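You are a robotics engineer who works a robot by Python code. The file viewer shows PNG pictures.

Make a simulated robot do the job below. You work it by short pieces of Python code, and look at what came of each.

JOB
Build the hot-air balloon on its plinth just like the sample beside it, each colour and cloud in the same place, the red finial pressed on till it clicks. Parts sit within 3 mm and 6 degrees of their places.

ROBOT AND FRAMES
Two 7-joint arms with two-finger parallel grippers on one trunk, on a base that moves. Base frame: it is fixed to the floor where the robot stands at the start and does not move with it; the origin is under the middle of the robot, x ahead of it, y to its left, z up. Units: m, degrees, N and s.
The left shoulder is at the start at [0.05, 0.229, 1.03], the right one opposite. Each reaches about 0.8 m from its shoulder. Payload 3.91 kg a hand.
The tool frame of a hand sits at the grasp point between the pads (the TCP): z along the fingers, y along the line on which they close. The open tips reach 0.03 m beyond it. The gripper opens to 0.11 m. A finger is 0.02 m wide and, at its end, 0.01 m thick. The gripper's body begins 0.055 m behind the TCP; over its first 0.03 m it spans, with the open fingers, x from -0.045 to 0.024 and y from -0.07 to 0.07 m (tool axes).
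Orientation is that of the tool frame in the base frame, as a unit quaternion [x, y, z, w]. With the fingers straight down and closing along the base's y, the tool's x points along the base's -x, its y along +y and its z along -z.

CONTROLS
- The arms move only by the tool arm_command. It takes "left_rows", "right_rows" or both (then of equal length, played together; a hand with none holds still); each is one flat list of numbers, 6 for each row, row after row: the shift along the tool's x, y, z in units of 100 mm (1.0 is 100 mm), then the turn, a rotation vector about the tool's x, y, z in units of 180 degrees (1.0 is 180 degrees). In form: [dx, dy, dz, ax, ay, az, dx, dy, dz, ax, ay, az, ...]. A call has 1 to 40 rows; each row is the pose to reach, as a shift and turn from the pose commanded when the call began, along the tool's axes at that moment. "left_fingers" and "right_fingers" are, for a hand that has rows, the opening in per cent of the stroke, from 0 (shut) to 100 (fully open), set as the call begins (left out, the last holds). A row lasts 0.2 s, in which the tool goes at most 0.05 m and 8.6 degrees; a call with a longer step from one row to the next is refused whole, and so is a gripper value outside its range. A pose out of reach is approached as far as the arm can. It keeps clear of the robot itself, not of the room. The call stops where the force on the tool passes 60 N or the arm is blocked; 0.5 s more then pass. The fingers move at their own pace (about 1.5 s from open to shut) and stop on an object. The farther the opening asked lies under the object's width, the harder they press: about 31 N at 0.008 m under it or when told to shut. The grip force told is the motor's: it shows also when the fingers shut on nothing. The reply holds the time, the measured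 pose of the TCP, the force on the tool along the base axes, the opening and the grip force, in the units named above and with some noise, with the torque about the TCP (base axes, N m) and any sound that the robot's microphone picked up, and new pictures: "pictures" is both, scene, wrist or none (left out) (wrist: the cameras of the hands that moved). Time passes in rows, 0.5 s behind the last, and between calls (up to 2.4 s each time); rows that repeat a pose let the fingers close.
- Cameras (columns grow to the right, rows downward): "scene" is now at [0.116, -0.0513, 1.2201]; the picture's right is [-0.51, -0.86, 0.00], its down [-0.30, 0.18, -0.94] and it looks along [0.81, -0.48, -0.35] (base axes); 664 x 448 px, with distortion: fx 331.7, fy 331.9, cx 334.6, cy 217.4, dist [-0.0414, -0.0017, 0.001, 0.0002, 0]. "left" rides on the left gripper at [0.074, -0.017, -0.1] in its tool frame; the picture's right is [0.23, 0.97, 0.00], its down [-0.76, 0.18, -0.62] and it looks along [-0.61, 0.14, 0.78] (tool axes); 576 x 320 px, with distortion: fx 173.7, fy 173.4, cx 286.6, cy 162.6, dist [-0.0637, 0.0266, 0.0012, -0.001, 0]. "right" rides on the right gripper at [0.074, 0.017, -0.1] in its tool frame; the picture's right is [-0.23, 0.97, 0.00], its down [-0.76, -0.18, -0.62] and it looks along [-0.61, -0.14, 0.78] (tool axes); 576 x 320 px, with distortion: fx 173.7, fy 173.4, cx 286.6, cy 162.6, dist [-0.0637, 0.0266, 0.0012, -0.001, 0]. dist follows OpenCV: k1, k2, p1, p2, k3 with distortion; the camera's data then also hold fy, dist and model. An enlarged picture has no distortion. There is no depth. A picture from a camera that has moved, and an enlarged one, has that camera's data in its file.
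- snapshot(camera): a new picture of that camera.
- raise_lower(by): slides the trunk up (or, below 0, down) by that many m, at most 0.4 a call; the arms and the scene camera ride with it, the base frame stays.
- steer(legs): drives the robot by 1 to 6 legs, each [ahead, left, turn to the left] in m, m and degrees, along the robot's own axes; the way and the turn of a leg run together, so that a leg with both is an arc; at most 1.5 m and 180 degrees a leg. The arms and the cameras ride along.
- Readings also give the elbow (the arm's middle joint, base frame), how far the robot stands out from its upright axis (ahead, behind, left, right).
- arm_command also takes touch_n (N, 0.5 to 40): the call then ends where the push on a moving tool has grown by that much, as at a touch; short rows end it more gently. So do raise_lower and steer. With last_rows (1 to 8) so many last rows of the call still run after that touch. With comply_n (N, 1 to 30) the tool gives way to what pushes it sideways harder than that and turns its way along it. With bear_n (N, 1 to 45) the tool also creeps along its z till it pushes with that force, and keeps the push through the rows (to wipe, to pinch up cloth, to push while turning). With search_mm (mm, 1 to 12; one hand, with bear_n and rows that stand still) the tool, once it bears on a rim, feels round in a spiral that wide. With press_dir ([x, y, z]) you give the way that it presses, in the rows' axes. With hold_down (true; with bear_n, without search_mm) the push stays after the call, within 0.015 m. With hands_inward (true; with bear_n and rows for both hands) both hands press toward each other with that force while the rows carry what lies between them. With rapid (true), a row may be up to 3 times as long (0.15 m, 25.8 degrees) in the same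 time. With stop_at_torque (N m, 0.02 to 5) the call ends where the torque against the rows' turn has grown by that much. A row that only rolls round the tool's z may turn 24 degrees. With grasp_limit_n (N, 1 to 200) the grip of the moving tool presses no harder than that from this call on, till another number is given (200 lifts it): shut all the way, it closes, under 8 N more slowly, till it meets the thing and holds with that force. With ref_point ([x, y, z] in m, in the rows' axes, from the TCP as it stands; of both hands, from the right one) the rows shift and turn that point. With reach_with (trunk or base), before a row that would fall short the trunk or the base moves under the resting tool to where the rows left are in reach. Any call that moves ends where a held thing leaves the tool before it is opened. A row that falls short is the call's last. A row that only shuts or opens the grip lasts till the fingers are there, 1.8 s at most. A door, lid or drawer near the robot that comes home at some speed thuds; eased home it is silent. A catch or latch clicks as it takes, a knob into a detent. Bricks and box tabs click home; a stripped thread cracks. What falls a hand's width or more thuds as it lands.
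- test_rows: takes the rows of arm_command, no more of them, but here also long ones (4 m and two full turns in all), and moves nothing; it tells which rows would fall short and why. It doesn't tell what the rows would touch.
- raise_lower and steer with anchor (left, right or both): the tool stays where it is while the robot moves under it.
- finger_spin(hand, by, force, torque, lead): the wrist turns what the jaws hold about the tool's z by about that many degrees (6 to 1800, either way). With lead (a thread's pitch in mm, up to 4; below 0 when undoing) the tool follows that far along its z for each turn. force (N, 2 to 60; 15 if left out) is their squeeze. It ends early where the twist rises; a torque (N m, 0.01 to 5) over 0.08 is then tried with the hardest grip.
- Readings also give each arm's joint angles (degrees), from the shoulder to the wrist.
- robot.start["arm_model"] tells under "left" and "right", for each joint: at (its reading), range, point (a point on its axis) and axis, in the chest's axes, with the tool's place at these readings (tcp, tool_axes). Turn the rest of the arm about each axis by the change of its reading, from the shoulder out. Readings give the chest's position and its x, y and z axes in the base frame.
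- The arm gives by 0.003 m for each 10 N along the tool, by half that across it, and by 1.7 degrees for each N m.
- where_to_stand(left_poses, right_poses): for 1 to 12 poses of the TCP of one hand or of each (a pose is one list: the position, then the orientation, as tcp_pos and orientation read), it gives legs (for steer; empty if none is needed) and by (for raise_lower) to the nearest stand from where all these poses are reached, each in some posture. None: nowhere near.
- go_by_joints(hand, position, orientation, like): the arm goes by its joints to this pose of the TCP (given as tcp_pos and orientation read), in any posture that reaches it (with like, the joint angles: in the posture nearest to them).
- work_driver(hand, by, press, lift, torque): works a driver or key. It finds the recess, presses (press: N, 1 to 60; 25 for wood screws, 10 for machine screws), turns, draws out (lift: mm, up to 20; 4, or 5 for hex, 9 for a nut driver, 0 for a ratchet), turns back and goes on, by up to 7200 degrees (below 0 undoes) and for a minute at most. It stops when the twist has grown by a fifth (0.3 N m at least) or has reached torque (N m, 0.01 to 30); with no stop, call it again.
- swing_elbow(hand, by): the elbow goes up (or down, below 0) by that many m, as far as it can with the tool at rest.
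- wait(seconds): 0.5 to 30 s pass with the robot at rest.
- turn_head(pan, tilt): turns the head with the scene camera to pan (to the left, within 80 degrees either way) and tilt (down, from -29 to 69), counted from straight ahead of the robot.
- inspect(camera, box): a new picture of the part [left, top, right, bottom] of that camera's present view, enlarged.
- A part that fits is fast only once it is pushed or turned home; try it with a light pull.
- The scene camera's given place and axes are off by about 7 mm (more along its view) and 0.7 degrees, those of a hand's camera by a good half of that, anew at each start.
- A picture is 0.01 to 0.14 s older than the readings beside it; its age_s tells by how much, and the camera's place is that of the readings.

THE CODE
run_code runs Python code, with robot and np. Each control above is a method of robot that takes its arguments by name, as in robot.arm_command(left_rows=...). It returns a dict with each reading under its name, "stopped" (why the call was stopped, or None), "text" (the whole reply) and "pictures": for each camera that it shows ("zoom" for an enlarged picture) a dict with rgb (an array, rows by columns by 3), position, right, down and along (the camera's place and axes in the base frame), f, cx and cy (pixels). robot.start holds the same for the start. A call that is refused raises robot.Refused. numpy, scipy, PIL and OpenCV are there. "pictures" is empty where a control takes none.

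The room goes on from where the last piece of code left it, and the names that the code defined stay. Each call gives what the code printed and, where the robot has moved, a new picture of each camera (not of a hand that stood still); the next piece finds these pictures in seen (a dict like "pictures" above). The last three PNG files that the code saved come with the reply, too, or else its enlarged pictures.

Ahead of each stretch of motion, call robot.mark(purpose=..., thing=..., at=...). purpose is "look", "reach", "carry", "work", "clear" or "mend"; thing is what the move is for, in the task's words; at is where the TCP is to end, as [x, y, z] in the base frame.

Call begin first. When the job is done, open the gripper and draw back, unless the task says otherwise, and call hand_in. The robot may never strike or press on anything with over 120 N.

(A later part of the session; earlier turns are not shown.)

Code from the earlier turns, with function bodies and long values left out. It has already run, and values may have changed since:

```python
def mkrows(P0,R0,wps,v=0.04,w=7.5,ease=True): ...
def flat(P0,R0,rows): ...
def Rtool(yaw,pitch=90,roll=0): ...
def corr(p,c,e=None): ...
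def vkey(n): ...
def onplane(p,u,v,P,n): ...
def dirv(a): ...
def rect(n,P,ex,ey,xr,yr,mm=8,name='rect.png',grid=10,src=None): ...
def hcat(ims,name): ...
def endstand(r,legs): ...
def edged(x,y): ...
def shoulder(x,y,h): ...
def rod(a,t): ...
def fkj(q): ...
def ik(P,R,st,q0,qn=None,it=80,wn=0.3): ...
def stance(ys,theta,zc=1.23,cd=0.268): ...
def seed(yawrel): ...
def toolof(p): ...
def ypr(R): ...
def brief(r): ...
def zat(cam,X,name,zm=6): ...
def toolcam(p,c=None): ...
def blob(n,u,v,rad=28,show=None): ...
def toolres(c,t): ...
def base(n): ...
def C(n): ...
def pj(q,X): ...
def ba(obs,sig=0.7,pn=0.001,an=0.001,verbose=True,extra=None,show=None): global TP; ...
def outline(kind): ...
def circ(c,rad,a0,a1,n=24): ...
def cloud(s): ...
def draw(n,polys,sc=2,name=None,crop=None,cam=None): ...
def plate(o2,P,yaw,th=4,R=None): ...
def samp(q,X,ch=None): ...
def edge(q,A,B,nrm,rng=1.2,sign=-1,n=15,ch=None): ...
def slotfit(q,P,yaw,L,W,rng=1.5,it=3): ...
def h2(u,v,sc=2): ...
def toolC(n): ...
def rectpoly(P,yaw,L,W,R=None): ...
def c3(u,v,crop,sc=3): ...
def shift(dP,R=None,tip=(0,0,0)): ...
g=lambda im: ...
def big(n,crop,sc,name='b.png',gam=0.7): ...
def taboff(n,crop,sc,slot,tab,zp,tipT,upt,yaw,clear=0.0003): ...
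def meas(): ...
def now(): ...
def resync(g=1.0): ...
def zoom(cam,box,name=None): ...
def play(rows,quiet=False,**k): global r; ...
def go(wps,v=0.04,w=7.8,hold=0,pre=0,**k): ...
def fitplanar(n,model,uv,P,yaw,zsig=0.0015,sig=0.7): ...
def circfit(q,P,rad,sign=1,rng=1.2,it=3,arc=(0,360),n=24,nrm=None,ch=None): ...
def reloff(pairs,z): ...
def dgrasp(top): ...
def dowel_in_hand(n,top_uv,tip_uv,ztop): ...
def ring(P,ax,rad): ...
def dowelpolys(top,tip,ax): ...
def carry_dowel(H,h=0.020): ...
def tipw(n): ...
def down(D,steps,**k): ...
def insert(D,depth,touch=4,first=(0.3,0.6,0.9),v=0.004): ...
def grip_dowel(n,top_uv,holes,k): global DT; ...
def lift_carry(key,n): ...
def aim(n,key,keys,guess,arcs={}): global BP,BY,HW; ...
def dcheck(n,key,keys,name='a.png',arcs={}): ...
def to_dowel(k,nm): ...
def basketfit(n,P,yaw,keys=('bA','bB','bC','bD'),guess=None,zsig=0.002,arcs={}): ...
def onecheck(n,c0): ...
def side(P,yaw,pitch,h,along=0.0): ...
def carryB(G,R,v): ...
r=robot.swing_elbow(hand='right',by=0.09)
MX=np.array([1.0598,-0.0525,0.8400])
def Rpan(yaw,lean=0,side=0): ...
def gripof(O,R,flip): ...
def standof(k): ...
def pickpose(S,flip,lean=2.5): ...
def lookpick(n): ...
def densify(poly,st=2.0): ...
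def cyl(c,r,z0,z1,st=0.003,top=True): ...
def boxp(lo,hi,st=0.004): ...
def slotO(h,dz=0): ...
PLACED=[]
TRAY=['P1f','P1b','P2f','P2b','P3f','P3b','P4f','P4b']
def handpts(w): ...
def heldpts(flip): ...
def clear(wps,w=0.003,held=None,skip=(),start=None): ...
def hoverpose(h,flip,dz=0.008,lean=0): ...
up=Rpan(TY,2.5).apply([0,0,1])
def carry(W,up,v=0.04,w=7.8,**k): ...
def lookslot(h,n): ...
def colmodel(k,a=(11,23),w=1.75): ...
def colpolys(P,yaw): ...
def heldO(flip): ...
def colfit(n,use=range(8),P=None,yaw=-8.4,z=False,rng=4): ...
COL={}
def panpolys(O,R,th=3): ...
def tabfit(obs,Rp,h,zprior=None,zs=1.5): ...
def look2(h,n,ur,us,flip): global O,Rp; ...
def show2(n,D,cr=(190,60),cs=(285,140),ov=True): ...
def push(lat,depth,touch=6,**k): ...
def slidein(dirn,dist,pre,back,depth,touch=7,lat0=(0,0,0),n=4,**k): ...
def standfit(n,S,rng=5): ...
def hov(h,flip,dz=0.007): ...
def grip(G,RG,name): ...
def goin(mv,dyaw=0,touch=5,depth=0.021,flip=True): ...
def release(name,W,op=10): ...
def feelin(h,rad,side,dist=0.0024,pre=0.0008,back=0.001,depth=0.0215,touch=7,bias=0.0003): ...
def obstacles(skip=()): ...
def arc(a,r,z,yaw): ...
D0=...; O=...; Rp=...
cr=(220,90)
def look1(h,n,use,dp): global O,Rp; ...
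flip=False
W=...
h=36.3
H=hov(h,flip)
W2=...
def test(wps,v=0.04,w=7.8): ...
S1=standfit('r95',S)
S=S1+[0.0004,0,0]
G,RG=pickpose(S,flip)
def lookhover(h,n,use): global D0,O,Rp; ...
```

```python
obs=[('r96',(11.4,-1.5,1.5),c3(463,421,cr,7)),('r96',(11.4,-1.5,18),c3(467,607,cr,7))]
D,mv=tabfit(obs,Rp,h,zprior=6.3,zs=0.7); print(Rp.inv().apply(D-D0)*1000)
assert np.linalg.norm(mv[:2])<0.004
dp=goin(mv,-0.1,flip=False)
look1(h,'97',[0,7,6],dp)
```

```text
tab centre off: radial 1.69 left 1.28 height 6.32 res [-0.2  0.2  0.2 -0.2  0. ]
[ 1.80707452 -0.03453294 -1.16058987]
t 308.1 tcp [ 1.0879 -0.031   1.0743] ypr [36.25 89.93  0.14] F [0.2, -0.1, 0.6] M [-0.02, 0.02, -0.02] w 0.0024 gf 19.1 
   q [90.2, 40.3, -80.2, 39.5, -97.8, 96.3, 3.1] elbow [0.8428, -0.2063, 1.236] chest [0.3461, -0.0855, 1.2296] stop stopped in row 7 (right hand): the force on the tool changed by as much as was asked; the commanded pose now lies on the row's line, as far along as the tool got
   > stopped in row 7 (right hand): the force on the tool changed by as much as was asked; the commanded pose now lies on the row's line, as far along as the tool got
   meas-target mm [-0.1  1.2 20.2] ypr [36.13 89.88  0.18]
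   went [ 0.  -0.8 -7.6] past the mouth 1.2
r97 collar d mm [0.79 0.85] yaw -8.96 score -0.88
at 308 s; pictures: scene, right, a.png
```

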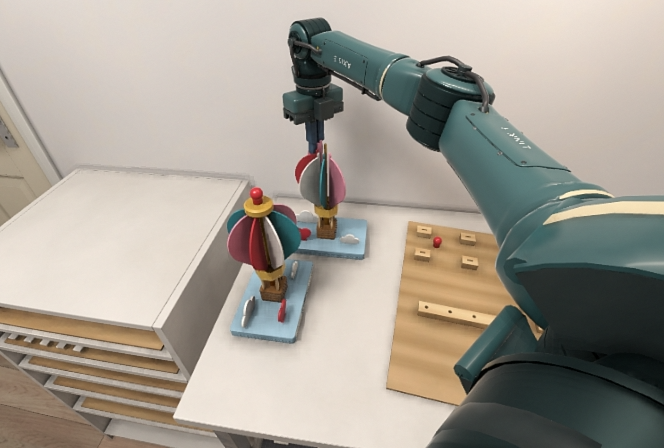

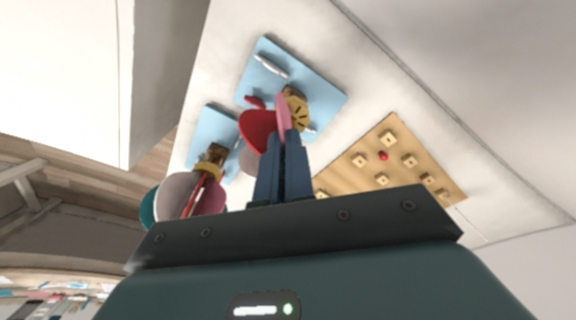

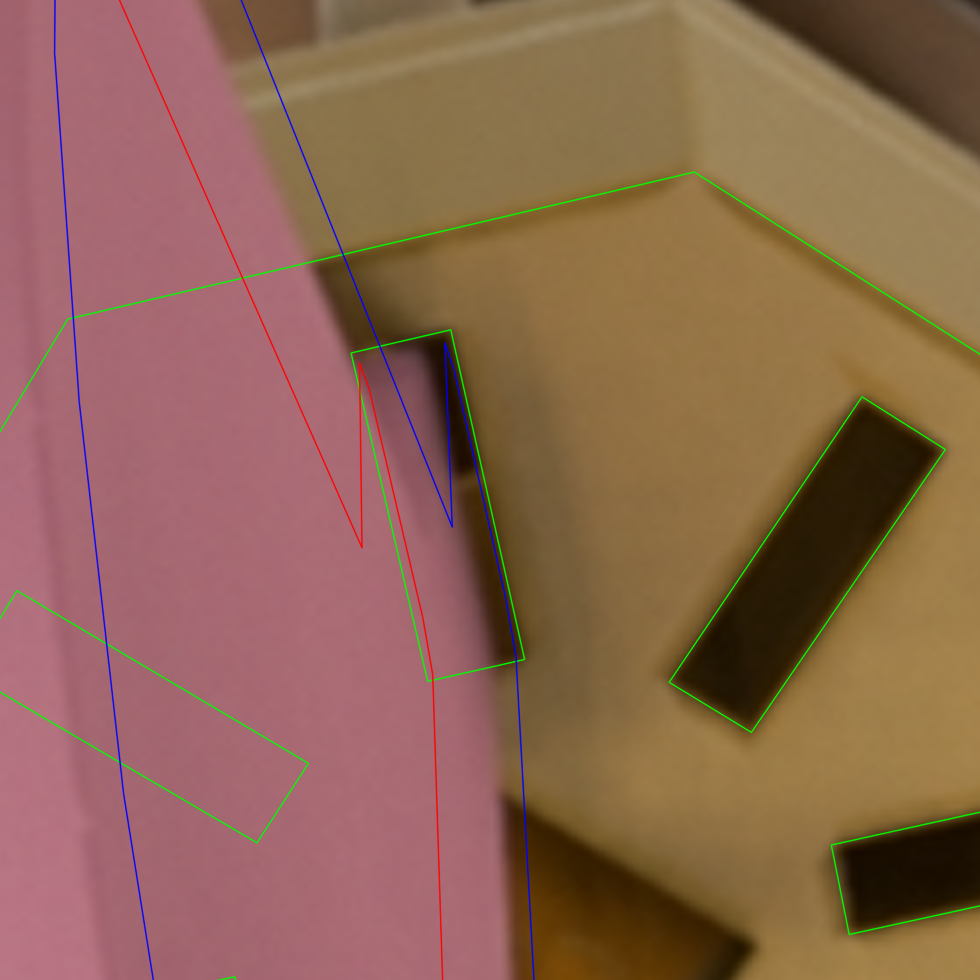

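```python
D,mv=tabfit([('r97',(11.4,-1.5,1.5),c3(423,348,cr,7))],Rp,h,zprior=0,zs=0.2)
dp=feelin(h,-0.0003,-1,dist=0.0026,bias=0,pre=0.001,back=0.0013)
look1(h,'98',[0,7,6],dp)
```

```text
tab centre off: radial 0.43 left 0.69 height 0.01 res [-0.  0.  0.]
t 310.6 tcp [ 1.0881 -0.0328  1.0572] ypr [36.25 90.04  0.11] F [0.6, -0.1, 3.8] M [-0.01, 0.08, 0.01] w 0.0024 gf 19.2 
   q [88.2, 40.4, -80.3, 39.4, -97.7, 94.4, 2.9] elbow [0.8466, -0.2042, 1.2258] chest [0.3457, -0.0855, 1.2297] stop None
   meas-target mm [-0.4 -1.   3.8] ypr [36.16 90.02  0.23]
   went [  0.2  -2.2 -17.7]
r98 collar d mm [2.01 1.08] yaw -9.37 score -0.86
at 311 s; pictures: scene, right, a.png
```

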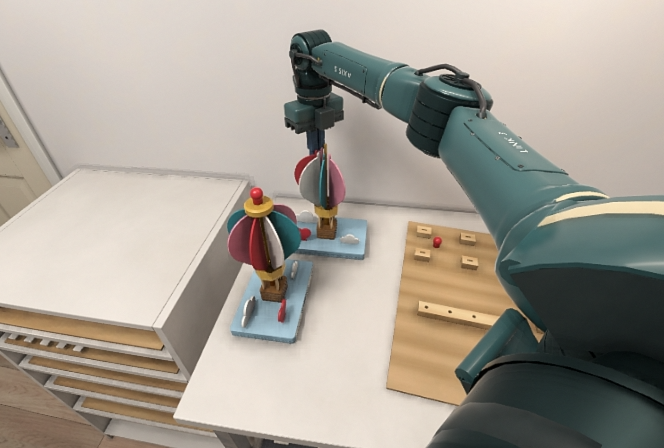

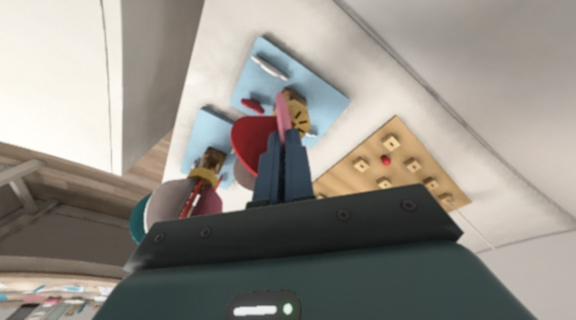

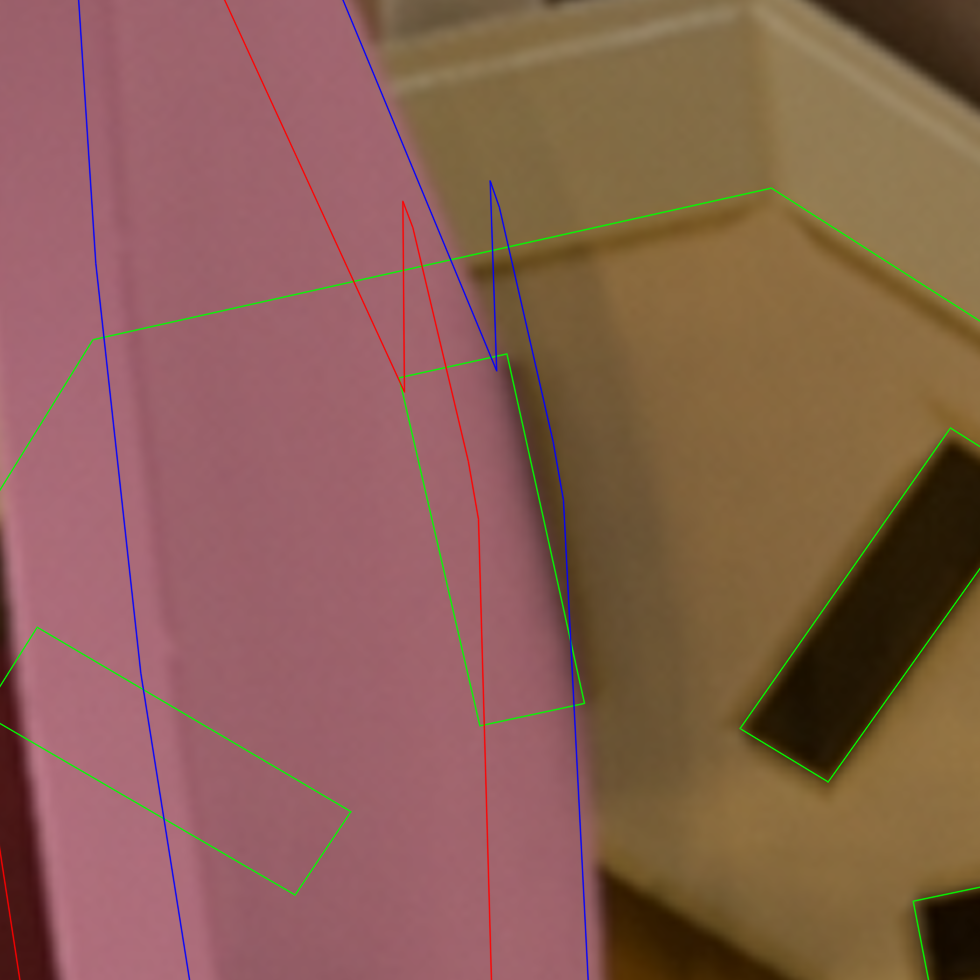

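```python
TRAY.remove('P3b'); PLACED.append(36.3)
cur='P4f'; flip=False; S=standof(cur); G,RG=pickpose(S,flip); print(G,ypr(RG))
P0,R0=now()
W=[(P0+[0,0,0.048],R0),(P0+[0.0,-0.02,0.06],Rtool(31,90)),(np.array([1.068,-0.13,1.115]),Rtool(10,90)),(np.array([1.01,-0.32,1.09]),Rtool(-42,90)),(np.array([0.918,-0.555,1.052]),Rtool(-94,91.5)),(G+0.06*up+[0,0.003,0],Rtool(-103,92.5)),(G+0.04*up,RG)]
clear(W[:1],w=0.011); clear(W[1:],w=0.02,start=W[0])
h=-8.7; H=hov(h,flip)
W2=[(np.array([0.925,-0.59,1.035]),Rtool(-100,91.5)),(np.array([0.985,-0.52,1.07]),Rtool(-88,90.5)),(np.array([1.045,-0.28,1.09]),Rtool(-55,90)),arc(-62,0.065,1.093,-24),arc(-32,0.044,1.09,-13),H]
clear([(G+0.024*up,RG)]+W2,held=heldpts(flip),skip=[cur],start=(G,RG)); test(W+[(G,RG),(G+0.024*up,RG)]+W2+[(H[0]-[0,0,0.025],H[1])])
```

```text
[ 0.89868576 -0.59702065  0.96877994] [-105.3   92.5    0. ]
clear mm: {'hand-mast': (np.float64(21.3), 0.29), 'hand-slot126': (np.float64(23.8), 0.0), 'hand-slot171': (np.float64(33.6), 0.0), 'hand-slot-143': (np.float64(38.0), 0.0), 'hand-slot81': (np.float64(6.8), 0.0), 'hand-slot36': (np.float64(5.2), 0.29), 'hand-wall': (np.float64(30.7), 0.14)}
clear mm: {'hand-mast': (np.float64(5.2), 0.05), 'hand-slot126': (np.float64(23.3), 0.01), 'hand-slot171': (np.float64(27.5), 0.05), 'hand-slot-143': (np.float64(24.5), 0.06), 'hand-slot81': (np.float64(14.0), 0.0), 'hand-slot36': (np.float64(12.0), 0.0), 'hand-wall': (np.float64(24.8), 0.03), 'hand-P4f': (np.float64(14.1), 0.99)}
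clear mm: {'hand-wall': (np.float64(20.8), 0.95), 'hand-mast': (np.float64(21.8), 0.99), 'hand-slot36': (np.float64(9.2), 0.99), 'hand-slot81': (np.float64(25.7), 0.99), 'hand-slot-143': (np.float64(35.4), 0.99), 'hand-slot126': (np.float64(35.4), 0.99), 'hand-slot171': (np.float64(39.4), 0.99), 'held-P3f': (np.float64(31.9), 0.15), 'held-P4b': (np.float64(35.5), 0.2), 'held-collar': (np.float64(7.0), 0.99), 'held-mast': (np.float64(8.8), 0.99), 'held-slot-143': (np.float64(22.0), 0.98), 'held-slot171': (np.float64(23.5), 0.99), 'held-slot81': (np.float64(15.8), 0.99), 'held-slot36': (np.float64(8.0), 0.99), 'held-slot126': (np.float64(21.3), 0.99)}
40 every row is in reach
at 311 s; pictures: scene
```

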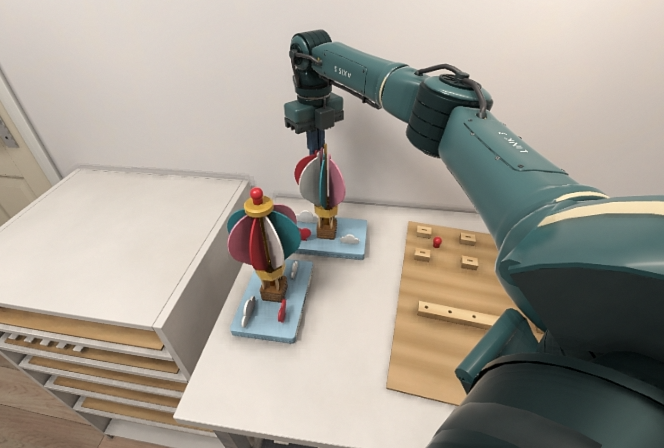

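```python
W[1]=(P0+[0.0,-0.018,0.068],Rtool(31,90)); W[2]=(np.array([1.072,-0.13,1.118]),Rtool(10,90))
clear(W[1:],w=0.02,start=W[0])
if test(W):
    release('pink panel',W)
    robot.mark(purpose='reach',thing='teal panel',at=G.tolist())
    go(W[1:],right_fingers=18,pictures='none')
    zat('right',S+[0,0,0.07],'r99',3.5); S1=standfit('r99',S)
    p=zat('scene',MX+[0,0,0.16],'s99',3.5); big('s99',(150,0,520,448),2,'b.png')
```

```text
clear mm: {'hand-mast': (np.float64(11.4), 0.06), 'hand-slot126': (np.float64(25.1), 0.0), 'hand-slot171': (np.float64(33.0), 0.06), 'hand-slot-143': (np.float64(30.2), 0.07), 'hand-slot81': (np.float64(15.8), 0.0), 'hand-slot36': (np.float64(14.3), 0.0), 'hand-wall': (np.float64(24.4), 0.07), 'hand-P4f': (np.float64(14.1), 0.99)}
22 every row is in reach
t 312.9 tcp [ 1.0858 -0.0318  1.1027] ypr [36.25 89.93  0.14] F [-0.3, 0.2, 0.3] M [0.0, 0.0, 0.02] w 0.0112 gf 0.1 
   q [93.1, 39.7, -80.1, 38.2, -98.1, 99.2, 2.5] elbow [0.8415, -0.2005, 1.2478] chest [0.3463, -0.0855, 1.2296] stop None
   meas-target mm [-2.1  0.5  1.9] ypr [36.17 89.85  0.13]
t 317.2 tcp [ 0.8997 -0.6029  1.01  ] ypr [-105.2    92.66    0.27] F [0.2, -0.2, -0.4] M [-0.01, 0.01, 0.01] w 0.0196 gf 0.0 
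   q [89.6, 119.9, -96.6, 67.2, -84.5, 83.7, 92.8] elbow [0.6129, -0.5287, 1.2313] chest [0.3471, -0.0855, 1.2328] stop None
   meas-target mm [ 1.6 -3.5  0.5] ypr [-105.32   92.58    0.27]
stand d [-0.53 -0.67 -1.31] -0.37
at 317 s; pictures: scene, right, a.png, b.png
```

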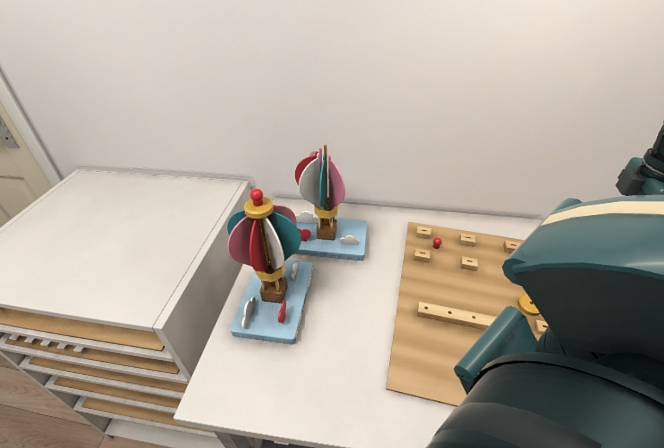

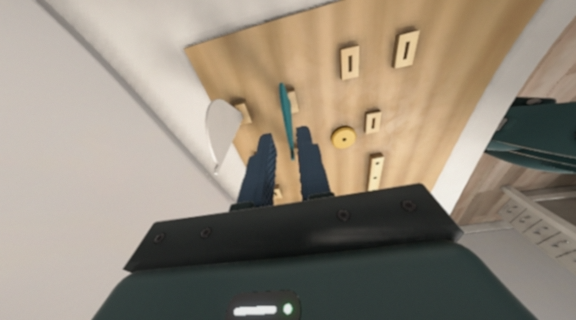

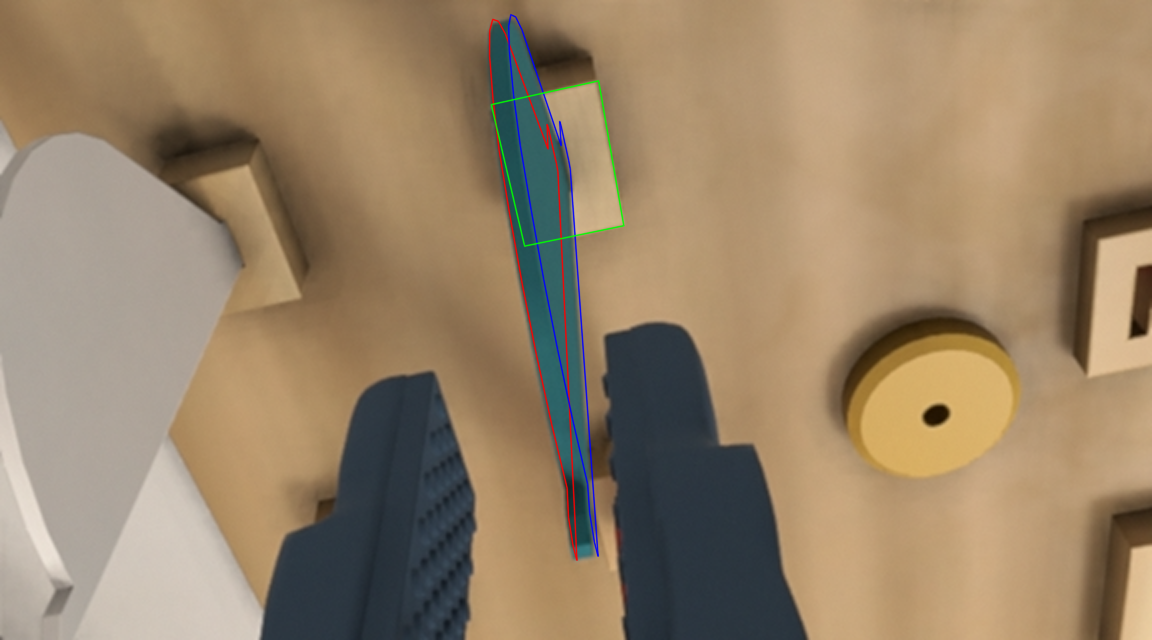

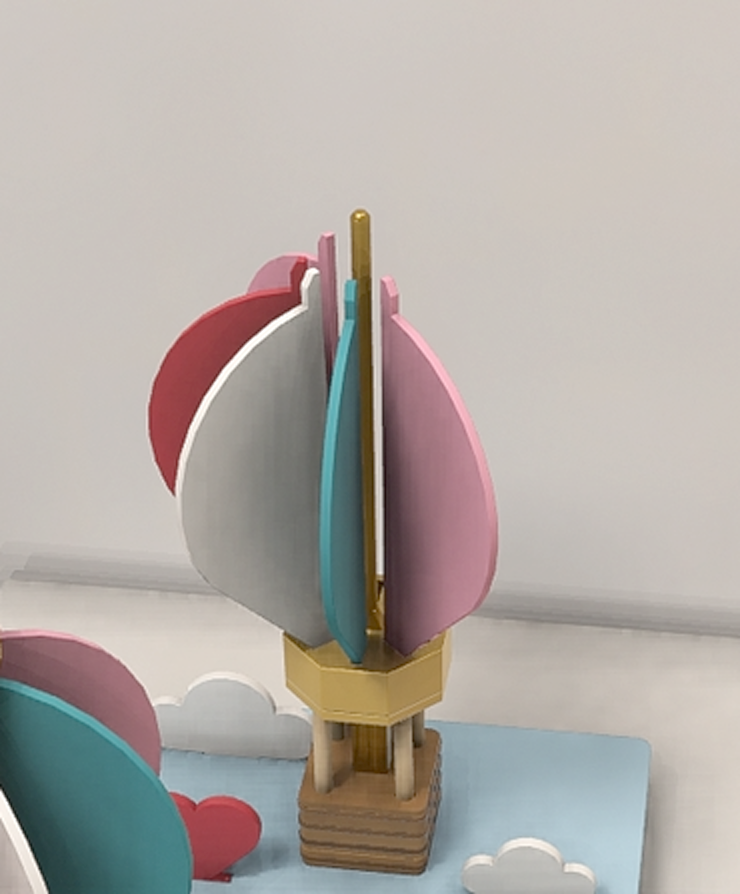

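```python
S=S1+[0.0002,0,0]; G,RG=pickpose(S,flip)
if test([(G,RG),(G+0.024*up,RG)]+W2+[(H[0]-[0,0,0.025],H[1])]) and grip(G,RG,'teal panel'):
    zpick=r['right_tcp_pos'][2]
    robot.mark(purpose='carry',thing='teal panel',at=(H[0]-[0,0,0.025]).tolist())
    carry(W2,up,v=0.038,pictures='none')
    lookhover(h,'100',[7,6])
```

```text
21 every row is in reach
t 318.7 tcp [ 0.9005 -0.5977  0.9683] ypr [-105.2    92.66    0.27] F [-0.7, -0.8, 0.3] M [0.0, 0.0, 0.02] w 0.0196 gf 0.0 
   q [91.2, 119.0, -103.8, 66.9, -82.8, 78.1, 92.7] elbow [0.614, -0.5259, 1.2216] chest [0.3468, -0.0853, 1.2263] stop None
   meas-target mm [ 1.8 -0.6 -0.2] ypr [-105.26   92.55    0.19]
t 319.4 tcp [ 0.8986 -0.5968  0.9673] ypr [-105.2    92.66    0.27] F [0.4, -0.9, 0.0] M [-0.02, 0.06, 0.03] w 0.0028 gf 15.8 
   q [91.1, 119.1, -103.8, 67.0, -82.8, 78.0, 92.8] elbow [0.614, -0.5259, 1.2216] chest [0.3468, -0.0853, 1.2263] stop None
   meas-target mm [ 0.4  1.2 -0.9] ypr [-105.31   92.56    0.23]
t 324.2 tcp [ 1.0951 -0.0562  1.0788] ypr [-8.38 90.12 -0.11] F [0.3, 0.0, -0.7] M [0.01, 0.0, -0.03] w 0.0021 gf 19.3 
   q [90.6, 42.6, -79.7, 38.8, -97.9, 97.0, 45.0] elbow [0.8453, -0.2171, 1.2364] chest [0.3445, -0.0845, 1.2304] stop None
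   meas-target mm [-0.2  0.5 -1.9] ypr [-8.66 90.1  -0.11]
r100 collar d mm [-0.53  0.78] yaw -9.72 score -0.87
at 324 s; pictures: scene, right, a.png, b.png
```

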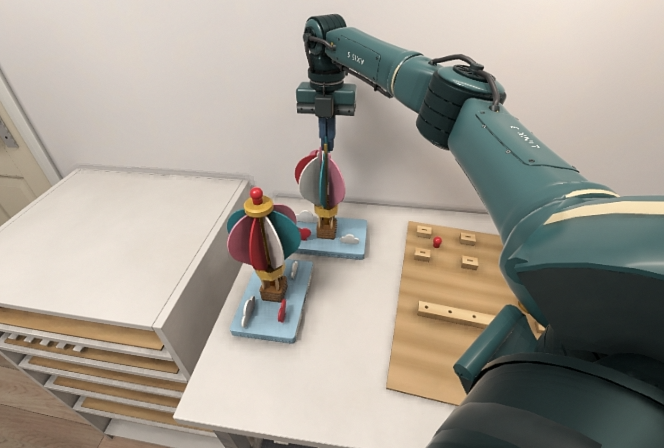

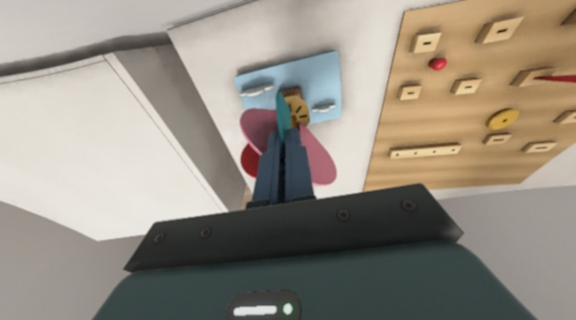

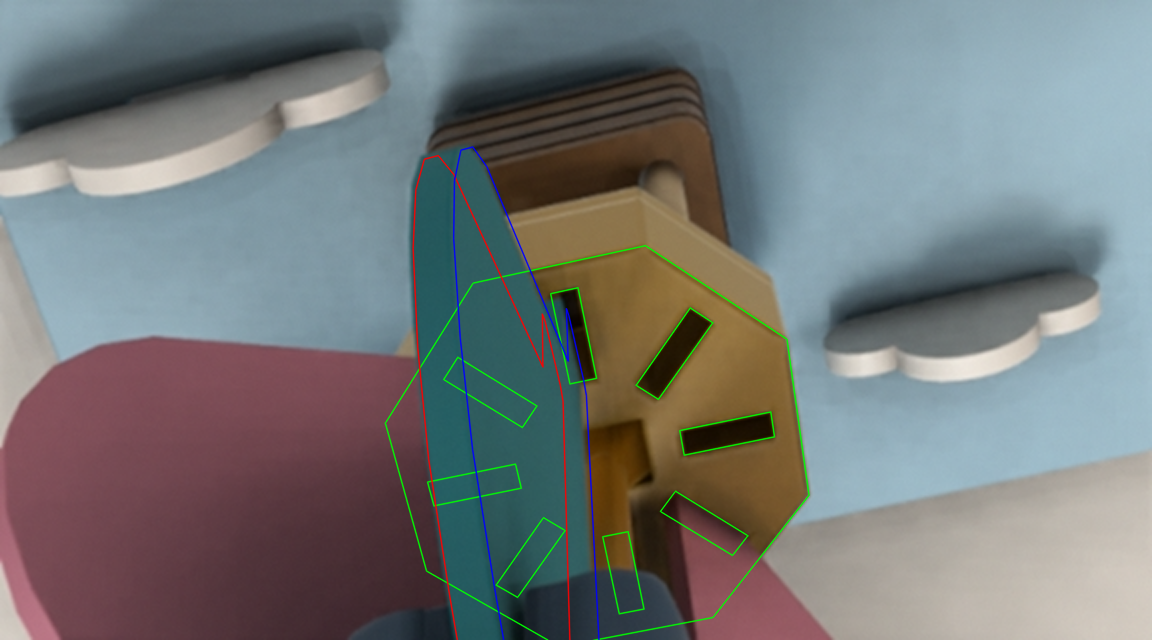

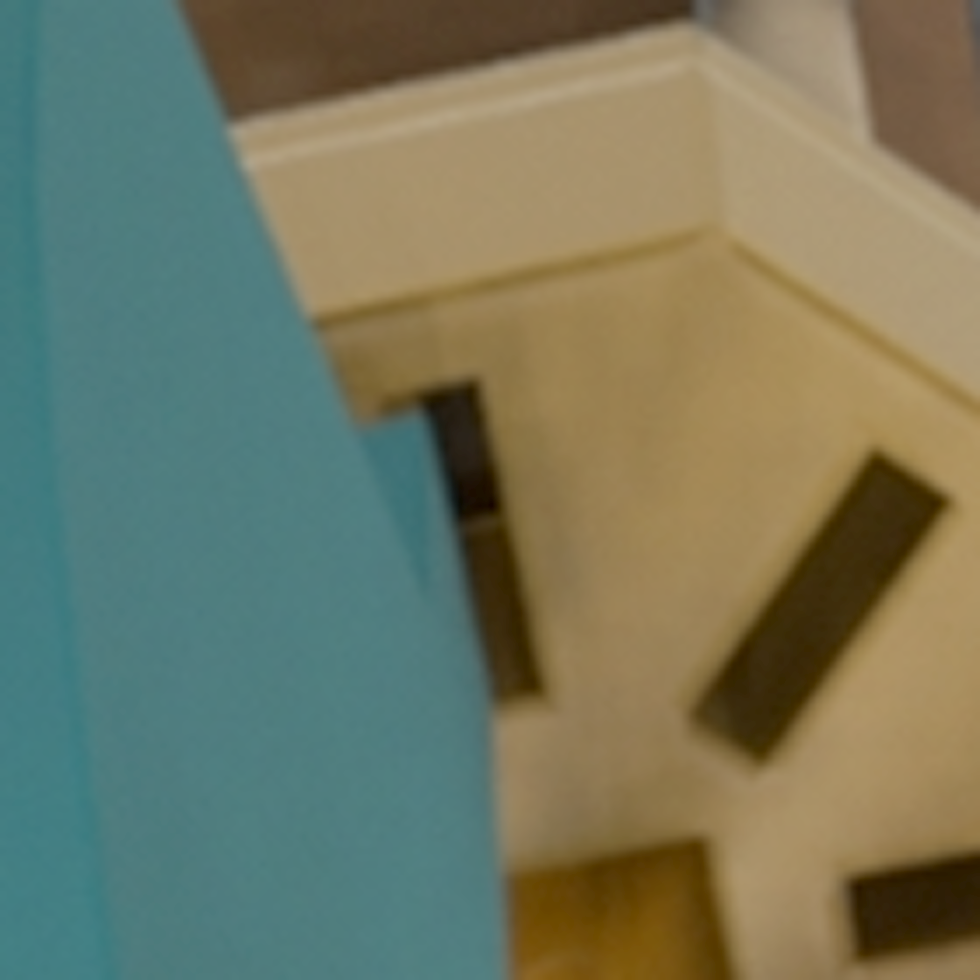

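```python
obs=[('r100',(11.4,-1.5,1.5),c3(424,402,cr,7)),('r100',(11.4,-1.5,18),c3(428,593,cr,7))]
D,mv=tabfit(obs,Rp,h,zprior=4.6,zs=0.7); print(Rp.inv().apply(D-D0)*1000)
assert np.linalg.norm(mv[:2])<0.004
mv=mv-0.0003*dirv(h+90)
dp=goin(mv,-0.8,flip=False)
look1(h,'101',[7,6],dp)
```

```text
tab centre off: radial 1.87 left 1.54 height 4.63 res [-0.1  0.7  0.1 -0.7  0.1]
[ 1.08781665  0.3943078  -1.41491712]
t 326.2 tcp [ 1.0939 -0.058   1.0742] ypr [-9.06 90.12 -0.11] F [-0.7, -1.1, 0.7] M [-0.01, 0.01, 0.01] w 0.0021 gf 19.0 
   q [89.8, 43.6, -79.6, 40.6, -97.8, 96.6, 46.3] elbow [0.8454, -0.223, 1.2333] chest [0.3442, -0.0845, 1.2303] stop stopped in row 8 (right hand): the force on the tool changed by as much as was asked; the commanded pose now lies on the row's line, as far along as the tool got
   > stopped in row 8 (right hand): the force on the tool changed by as much as was asked; the commanded pose now lies on the row's line, as far along as the tool got
   meas-target mm [ 0.4  0.9 19.8] ypr [-9.180e+00  9.005e+01 -9.000e-02]
   went [-1.7 -1.1 -4.9] past the mouth 0.2
r101 collar d mm [0.43 1.17] yaw -9.44 score -0.86
at 326 s; pictures: scene, right, a.png
```

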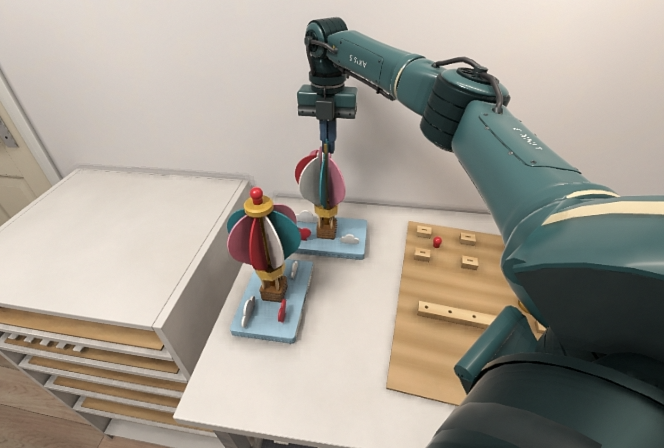

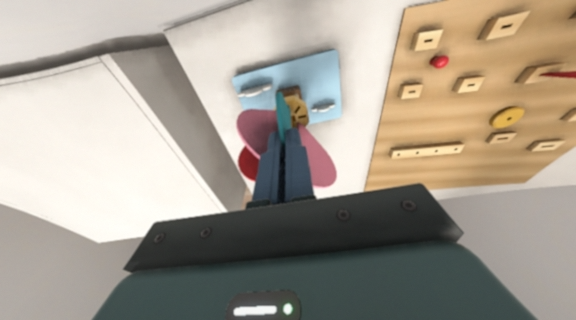

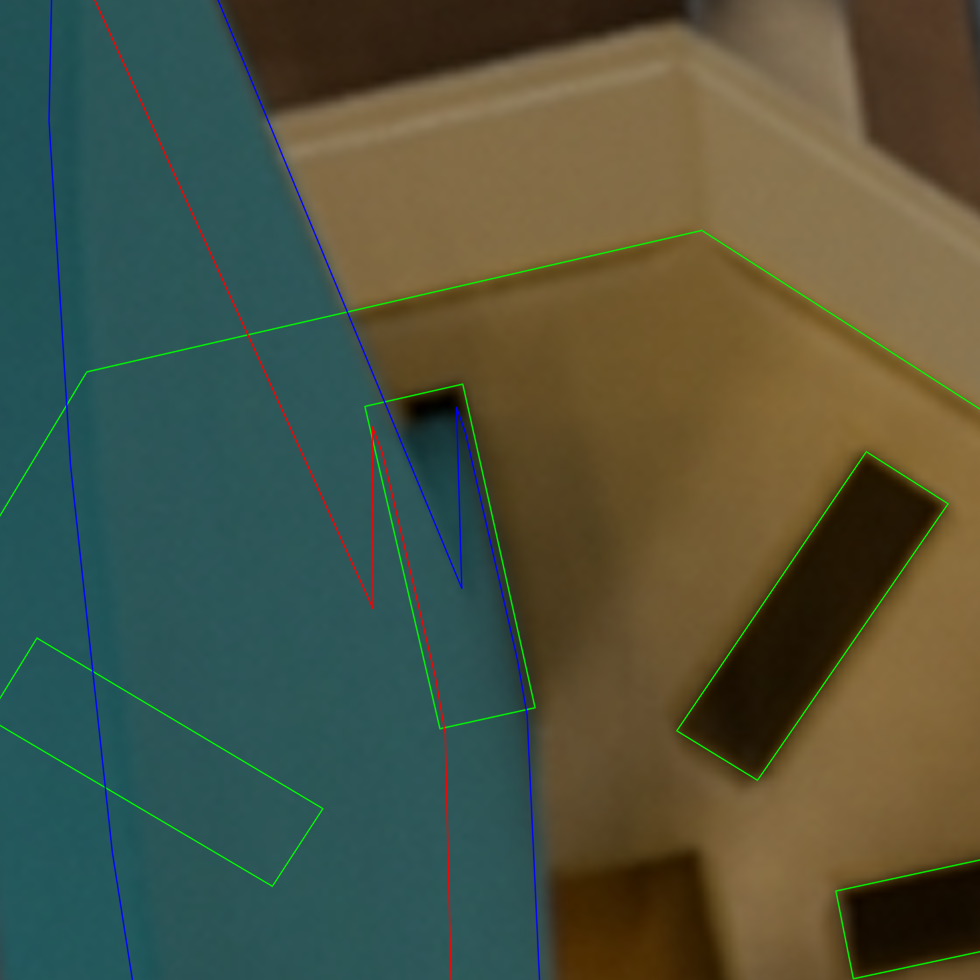

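```python
dp=feelin(h,0.0003,+1,dist=0.0022,bias=0,pre=0.001,back=0.0012)
look1(h,'102',[7,6],dp)
```

```text
t 328.8 tcp [ 1.0936 -0.0558  1.0574] ypr [-9.06 90.01 -0.11] F [1.5, -1.1, 6.2] M [-0.08, 0.04, -0.01] w 0.0021 gf 19.5 
   q [87.9, 43.5, -79.6, 40.8, -97.7, 94.6, 46.6] elbow [0.8426, -0.222, 1.2237] chest [0.3452, -0.0859, 1.2297] stop None
   meas-target mm [-0.7  0.9  5.1] ypr [-9.17 89.95 -0.12]
   went [ -0.2   1.8 -16.4]
r102 collar d mm [2.17 0.07] yaw -6.09 score -0.86
at 329 s; pictures: scene, right, a.png
```

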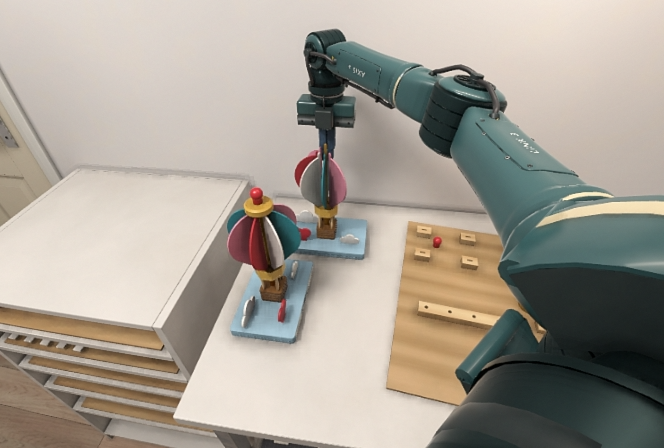

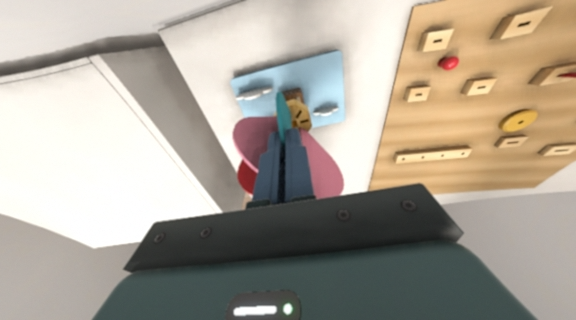

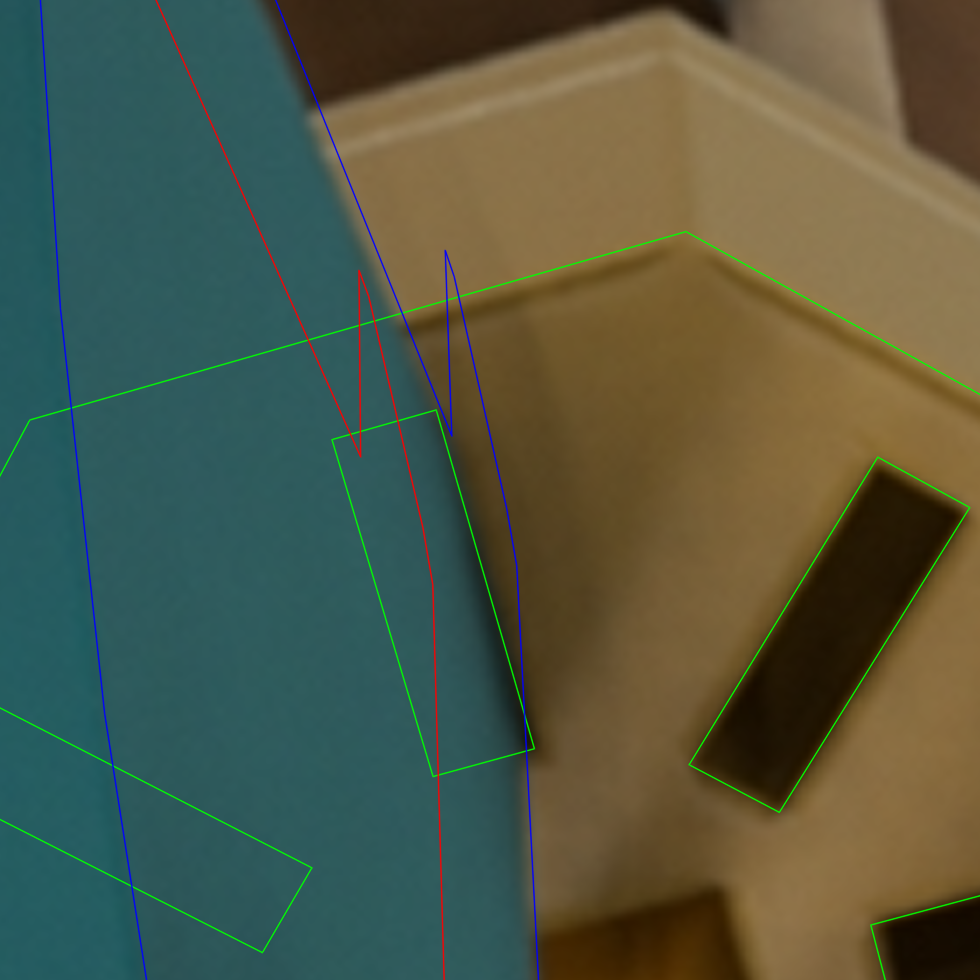

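```python
TRAY.remove('P4f'); PLACED.append(-8.7)
cur='P4b'; flip=False; S=standof(cur); G,RG=pickpose(S,flip); print(G,ypr(RG))
P0,R0=now()
W=[(P0+[0,0,0.048],R0),(P0+[-0.003,-0.03,0.056],Rtool(-15,90)),(np.array([1.05,-0.30,1.09]),Rtool(-55,90)),(np.array([0.99,-0.575,1.05]),Rtool(-98,91.5)),(G+0.06*up+[0,0.003,0],Rtool(-104,92.5)),(G+0.04*up,RG)]
clear(W[:1],w=0.011); clear(W[1:],w=0.02,start=W[0])
h=-53.7; H=hov(h+1.5,flip)
W2=[(np.array([0.988,-0.595,1.03]),Rtool(-100,91.5)),(np.array([1.035,-0.40,1.075]),Rtool(-80,90.5)),(np.array([1.085,-0.16,1.093]),Rtool(-58,90)),arc(-54,0.052,1.091,-53),H]
clear([(G+0.024*up,RG)]+W2,held=heldpts(flip),skip=[cur],start=(G,RG)); test(W+[(G,RG),(G+0.024*up,RG)]+W2+[(H[0]-[0,0,0.025],H[1])])
```

```text
[ 0.97958824 -0.62083346  0.96877994] [-105.3   92.5    0. ]
clear mm: {'hand-mast': (np.float64(20.7), 0.43), 'hand-slot126': (np.float64(33.1), 0.0), 'hand-slot171': (np.float64(37.3), 0.0), 'hand-slot-143': (np.float64(32.9), 0.0), 'hand-slot81': (np.float64(23.3), 0.0), 'hand-slot36': (np.float64(5.3), 0.43), 'hand-slot-8': (np.float64(4.1), 0.0), 'hand-wall': (np.float64(27.4), 0.86)}
clear mm: {'hand-mast': (np.float64(22.3), 0.0), 'hand-slot126': (np.float64(35.9), 0.0), 'hand-slot171': (np.float64(39.9), 0.0), 'hand-slot-143': (np.float64(35.5), 0.0), 'hand-slot81': (np.float64(26.5), 0.0), 'hand-slot36': (np.float64(15.7), 0.0), 'hand-slot-8': (np.float64(12.2), 0.0), 'hand-wall': (np.float64(24.8), 0.04), 'hand-P4b': (np.float64(14.1), 0.99)}
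clear mm: {'hand-wall': (np.float64(37.2), 0.84), 'hand-slot-8': (np.float64(8.5), 0.99), 'hand-mast': (np.float64(21.1), 0.99), 'hand-slot-143': (np.float64(25.5), 0.99), 'hand-slot36': (np.float64(24.7), 0.99), 'hand-slot126': (np.float64(38.8), 0.99), 'hand-slot171': (np.float64(35.0), 0.99), 'hand-slot81': (np.float64(34.5), 0.99), 'held-collar': (np.float64(7.1), 0.99), 'held-slot-8': (np.float64(8.0), 0.99), 'held-mast': (np.float64(8.1), 0.99), 'held-slot-143': (np.float64(16.8), 0.99), 'held-slot171': (np.float64(21.4), 0.99), 'held-slot36': (np.float64(15.5), 0.99), 'held-slot126': (np.float64(22.8), 0.99), 'held-slot81': (np.float64(20.7), 0.99)}
35 every row is in reach
at 329 s; pictures: scene
```

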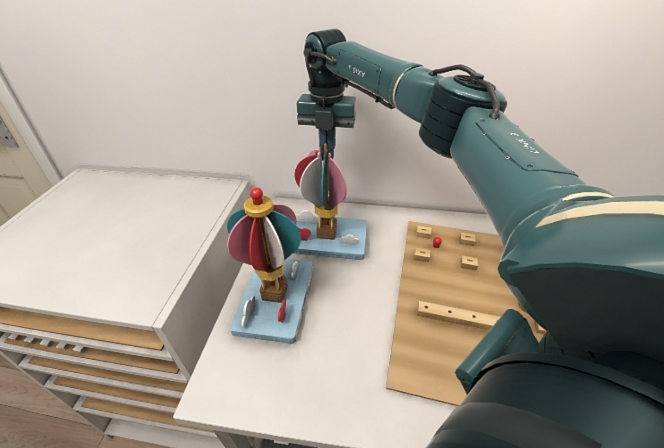

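```python
release('teal panel',W)
robot.mark(purpose='reach',thing='white panel',at=G.tolist())
go(W[1:],right_fingers=18,pictures='none')
zat('right',S+[0,0,0.07],'r103',3.5); S1=standfit('r103',S)
p=zat('scene',MX+[0,0,0.16],'s103',3.5); big('s103',(150,0,520,448),2,'b.png')
```

```text
t 331.1 tcp [ 1.0918 -0.0576  1.1004] ypr [-9.06 90.    0.  ] F [1.0, 0.3, 0.4] M [0.0, -0.03, 0.0] w 0.0116 gf 0.0 
   q [92.6, 43.2, -79.4, 40.2, -98.2, 99.4, 46.3] elbow [0.8435, -0.2222, 1.2458] chest [0.3468, -0.0857, 1.2312] stop None
   meas-target mm [-2.6 -0.8  0.3] ypr [-9.230e+00  8.995e+01 -5.000e-02]
t 334.9 tcp [ 0.9776 -0.6216  1.0112] ypr [-105.11   92.27    0.14] F [-0.2, -0.1, 0.1] M [0.01, 0.01, 0.01] w 0.0194 gf 0.1 
   q [78.9, 97.6, -94.5, 30.4, -73.6, 84.1, 77.6] elbow [0.7193, -0.4748, 1.2293] chest [0.3475, -0.0865, 1.2267] stop None
   meas-target mm [-1.6  0.8  2.6] ypr [-105.36   92.23    0.18]
stand d [-1.87  1.03 -1.06] -0.64
at 335 s; pictures: scene, right, a.png, b.png
```

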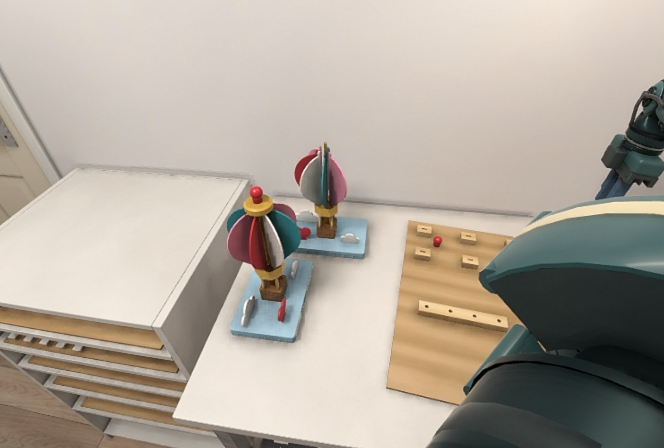

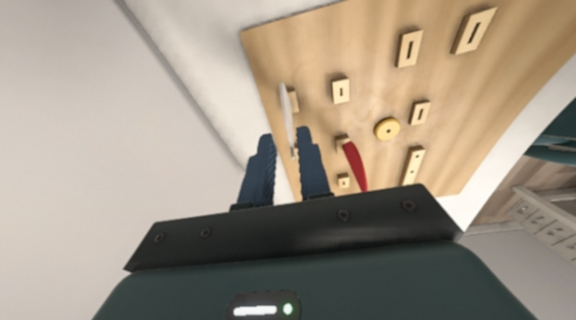

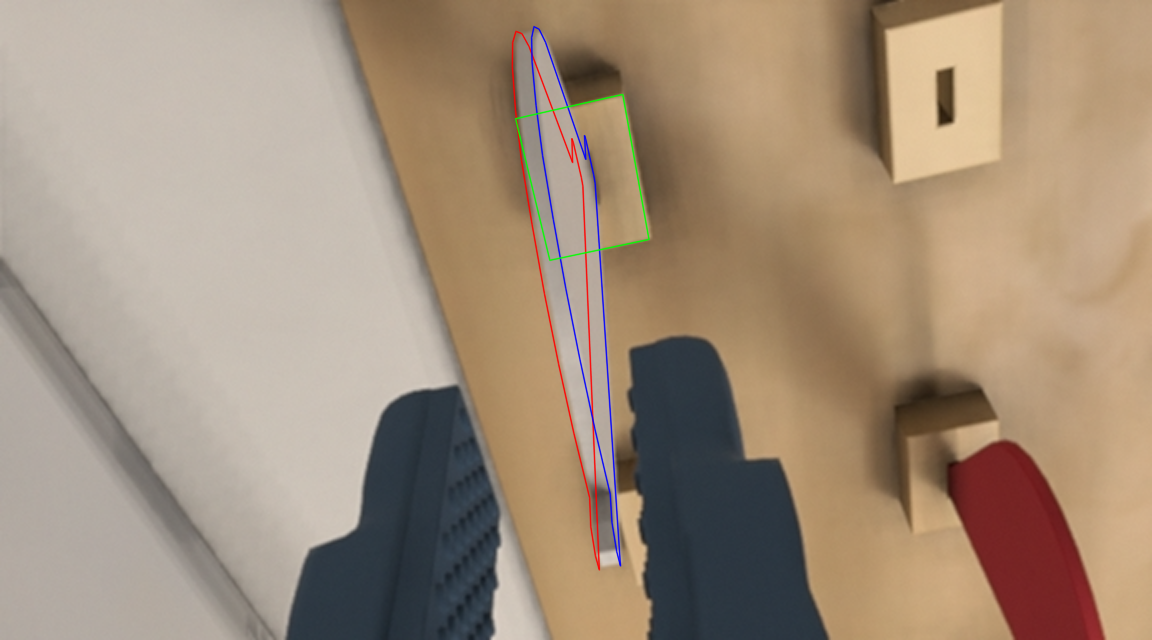

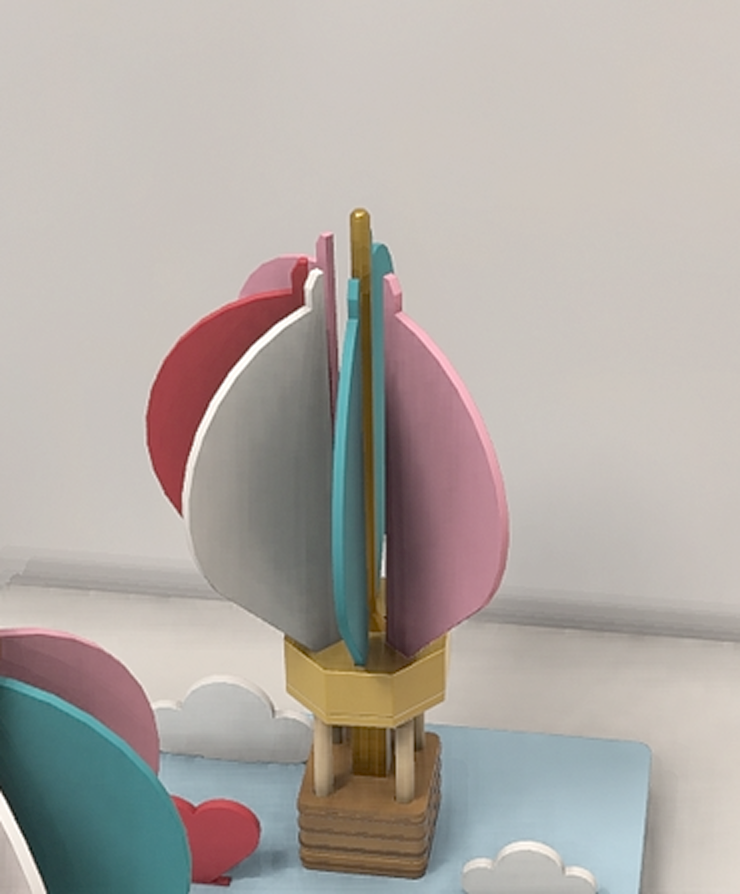

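```python
S=S1; G,RG=pickpose(S,flip)
if test([(G,RG),(G+0.024*up,RG)]+W2+[(H[0]-[0,0,0.025],H[1])]) and grip(G,RG,'white panel'):
    zpick=r['right_tcp_pos'][2]
    robot.mark(purpose='carry',thing='white panel',at=(H[0]-[0,0,0.025]).tolist())
    carry(W2,up,v=0.038,pictures='none')
    lookslot(h,'104'); COL['r104']=colfit('r104',[6],yaw=-6.5); O,Rp=heldO(flip); D0=O-COL['r104'][0]
    draw('r104',colpolys(*COL['r104'])+panpolys(O,Rp),2,'a.png'); big('r104',(220,90,360,230),7,'b.png')
```

```text
19 every row is in reach
t 336.2 tcp [ 0.9778 -0.6201  0.968 ] ypr [-1.0537e+02  9.2380e+01 -9.0000e-02] F [0.9, 0.3, 0.0] M [0.02, -0.03, 0.0] w 0.0194 gf 0.0 
   q [77.6, 95.3, -110.2, 29.6, -58.0, 76.0, 75.7] elbow [0.7284, -0.4669, 1.2196] chest [0.3475, -0.0864, 1.2267] stop None
   meas-target mm [-0.2  0.3 -0.5] ypr [-105.52   92.38   -0.11]
t 337.8 tcp [ 0.9775 -0.6201  0.9681] ypr [-105.37   92.45    0.  ] F [0.6, 0.2, -0.5] M [-0.03, 0.03, -0.02] w 0.0024 gf 19.1 
   q [77.5, 95.2, -110.3, 29.4, -57.9, 76.1, 75.7] elbow [0.7284, -0.4669, 1.2196] chest [0.3473, -0.0865, 1.2267] stop None
   meas-target mm [-0.2 -0.8 -0.7] ypr [-105.54   92.34    0.  ]
t 342.2 tcp [ 1.0808 -0.0767  1.08  ] ypr [-52.46  89.95  -0.15] F [0.1, 0.0, 0.3] M [0.0, -0.01, 0.02] w 0.0024 gf 19.0 
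   q [86.3, 49.1, -71.3, 50.5, -102.2, 100.4, 93.0] elbow [0.8439, -0.2522, 1.2227] chest [0.3473, -0.0866, 1.2267] stop None
   meas-target mm [-1.4  3.5 -0.8] ypr [-52.54  89.93  -0.15]
r104 collar d mm [ 0.27 -0.53] yaw -5.9 score -0.76
at 342 s; pictures: scene, right, a.png, b.png
```

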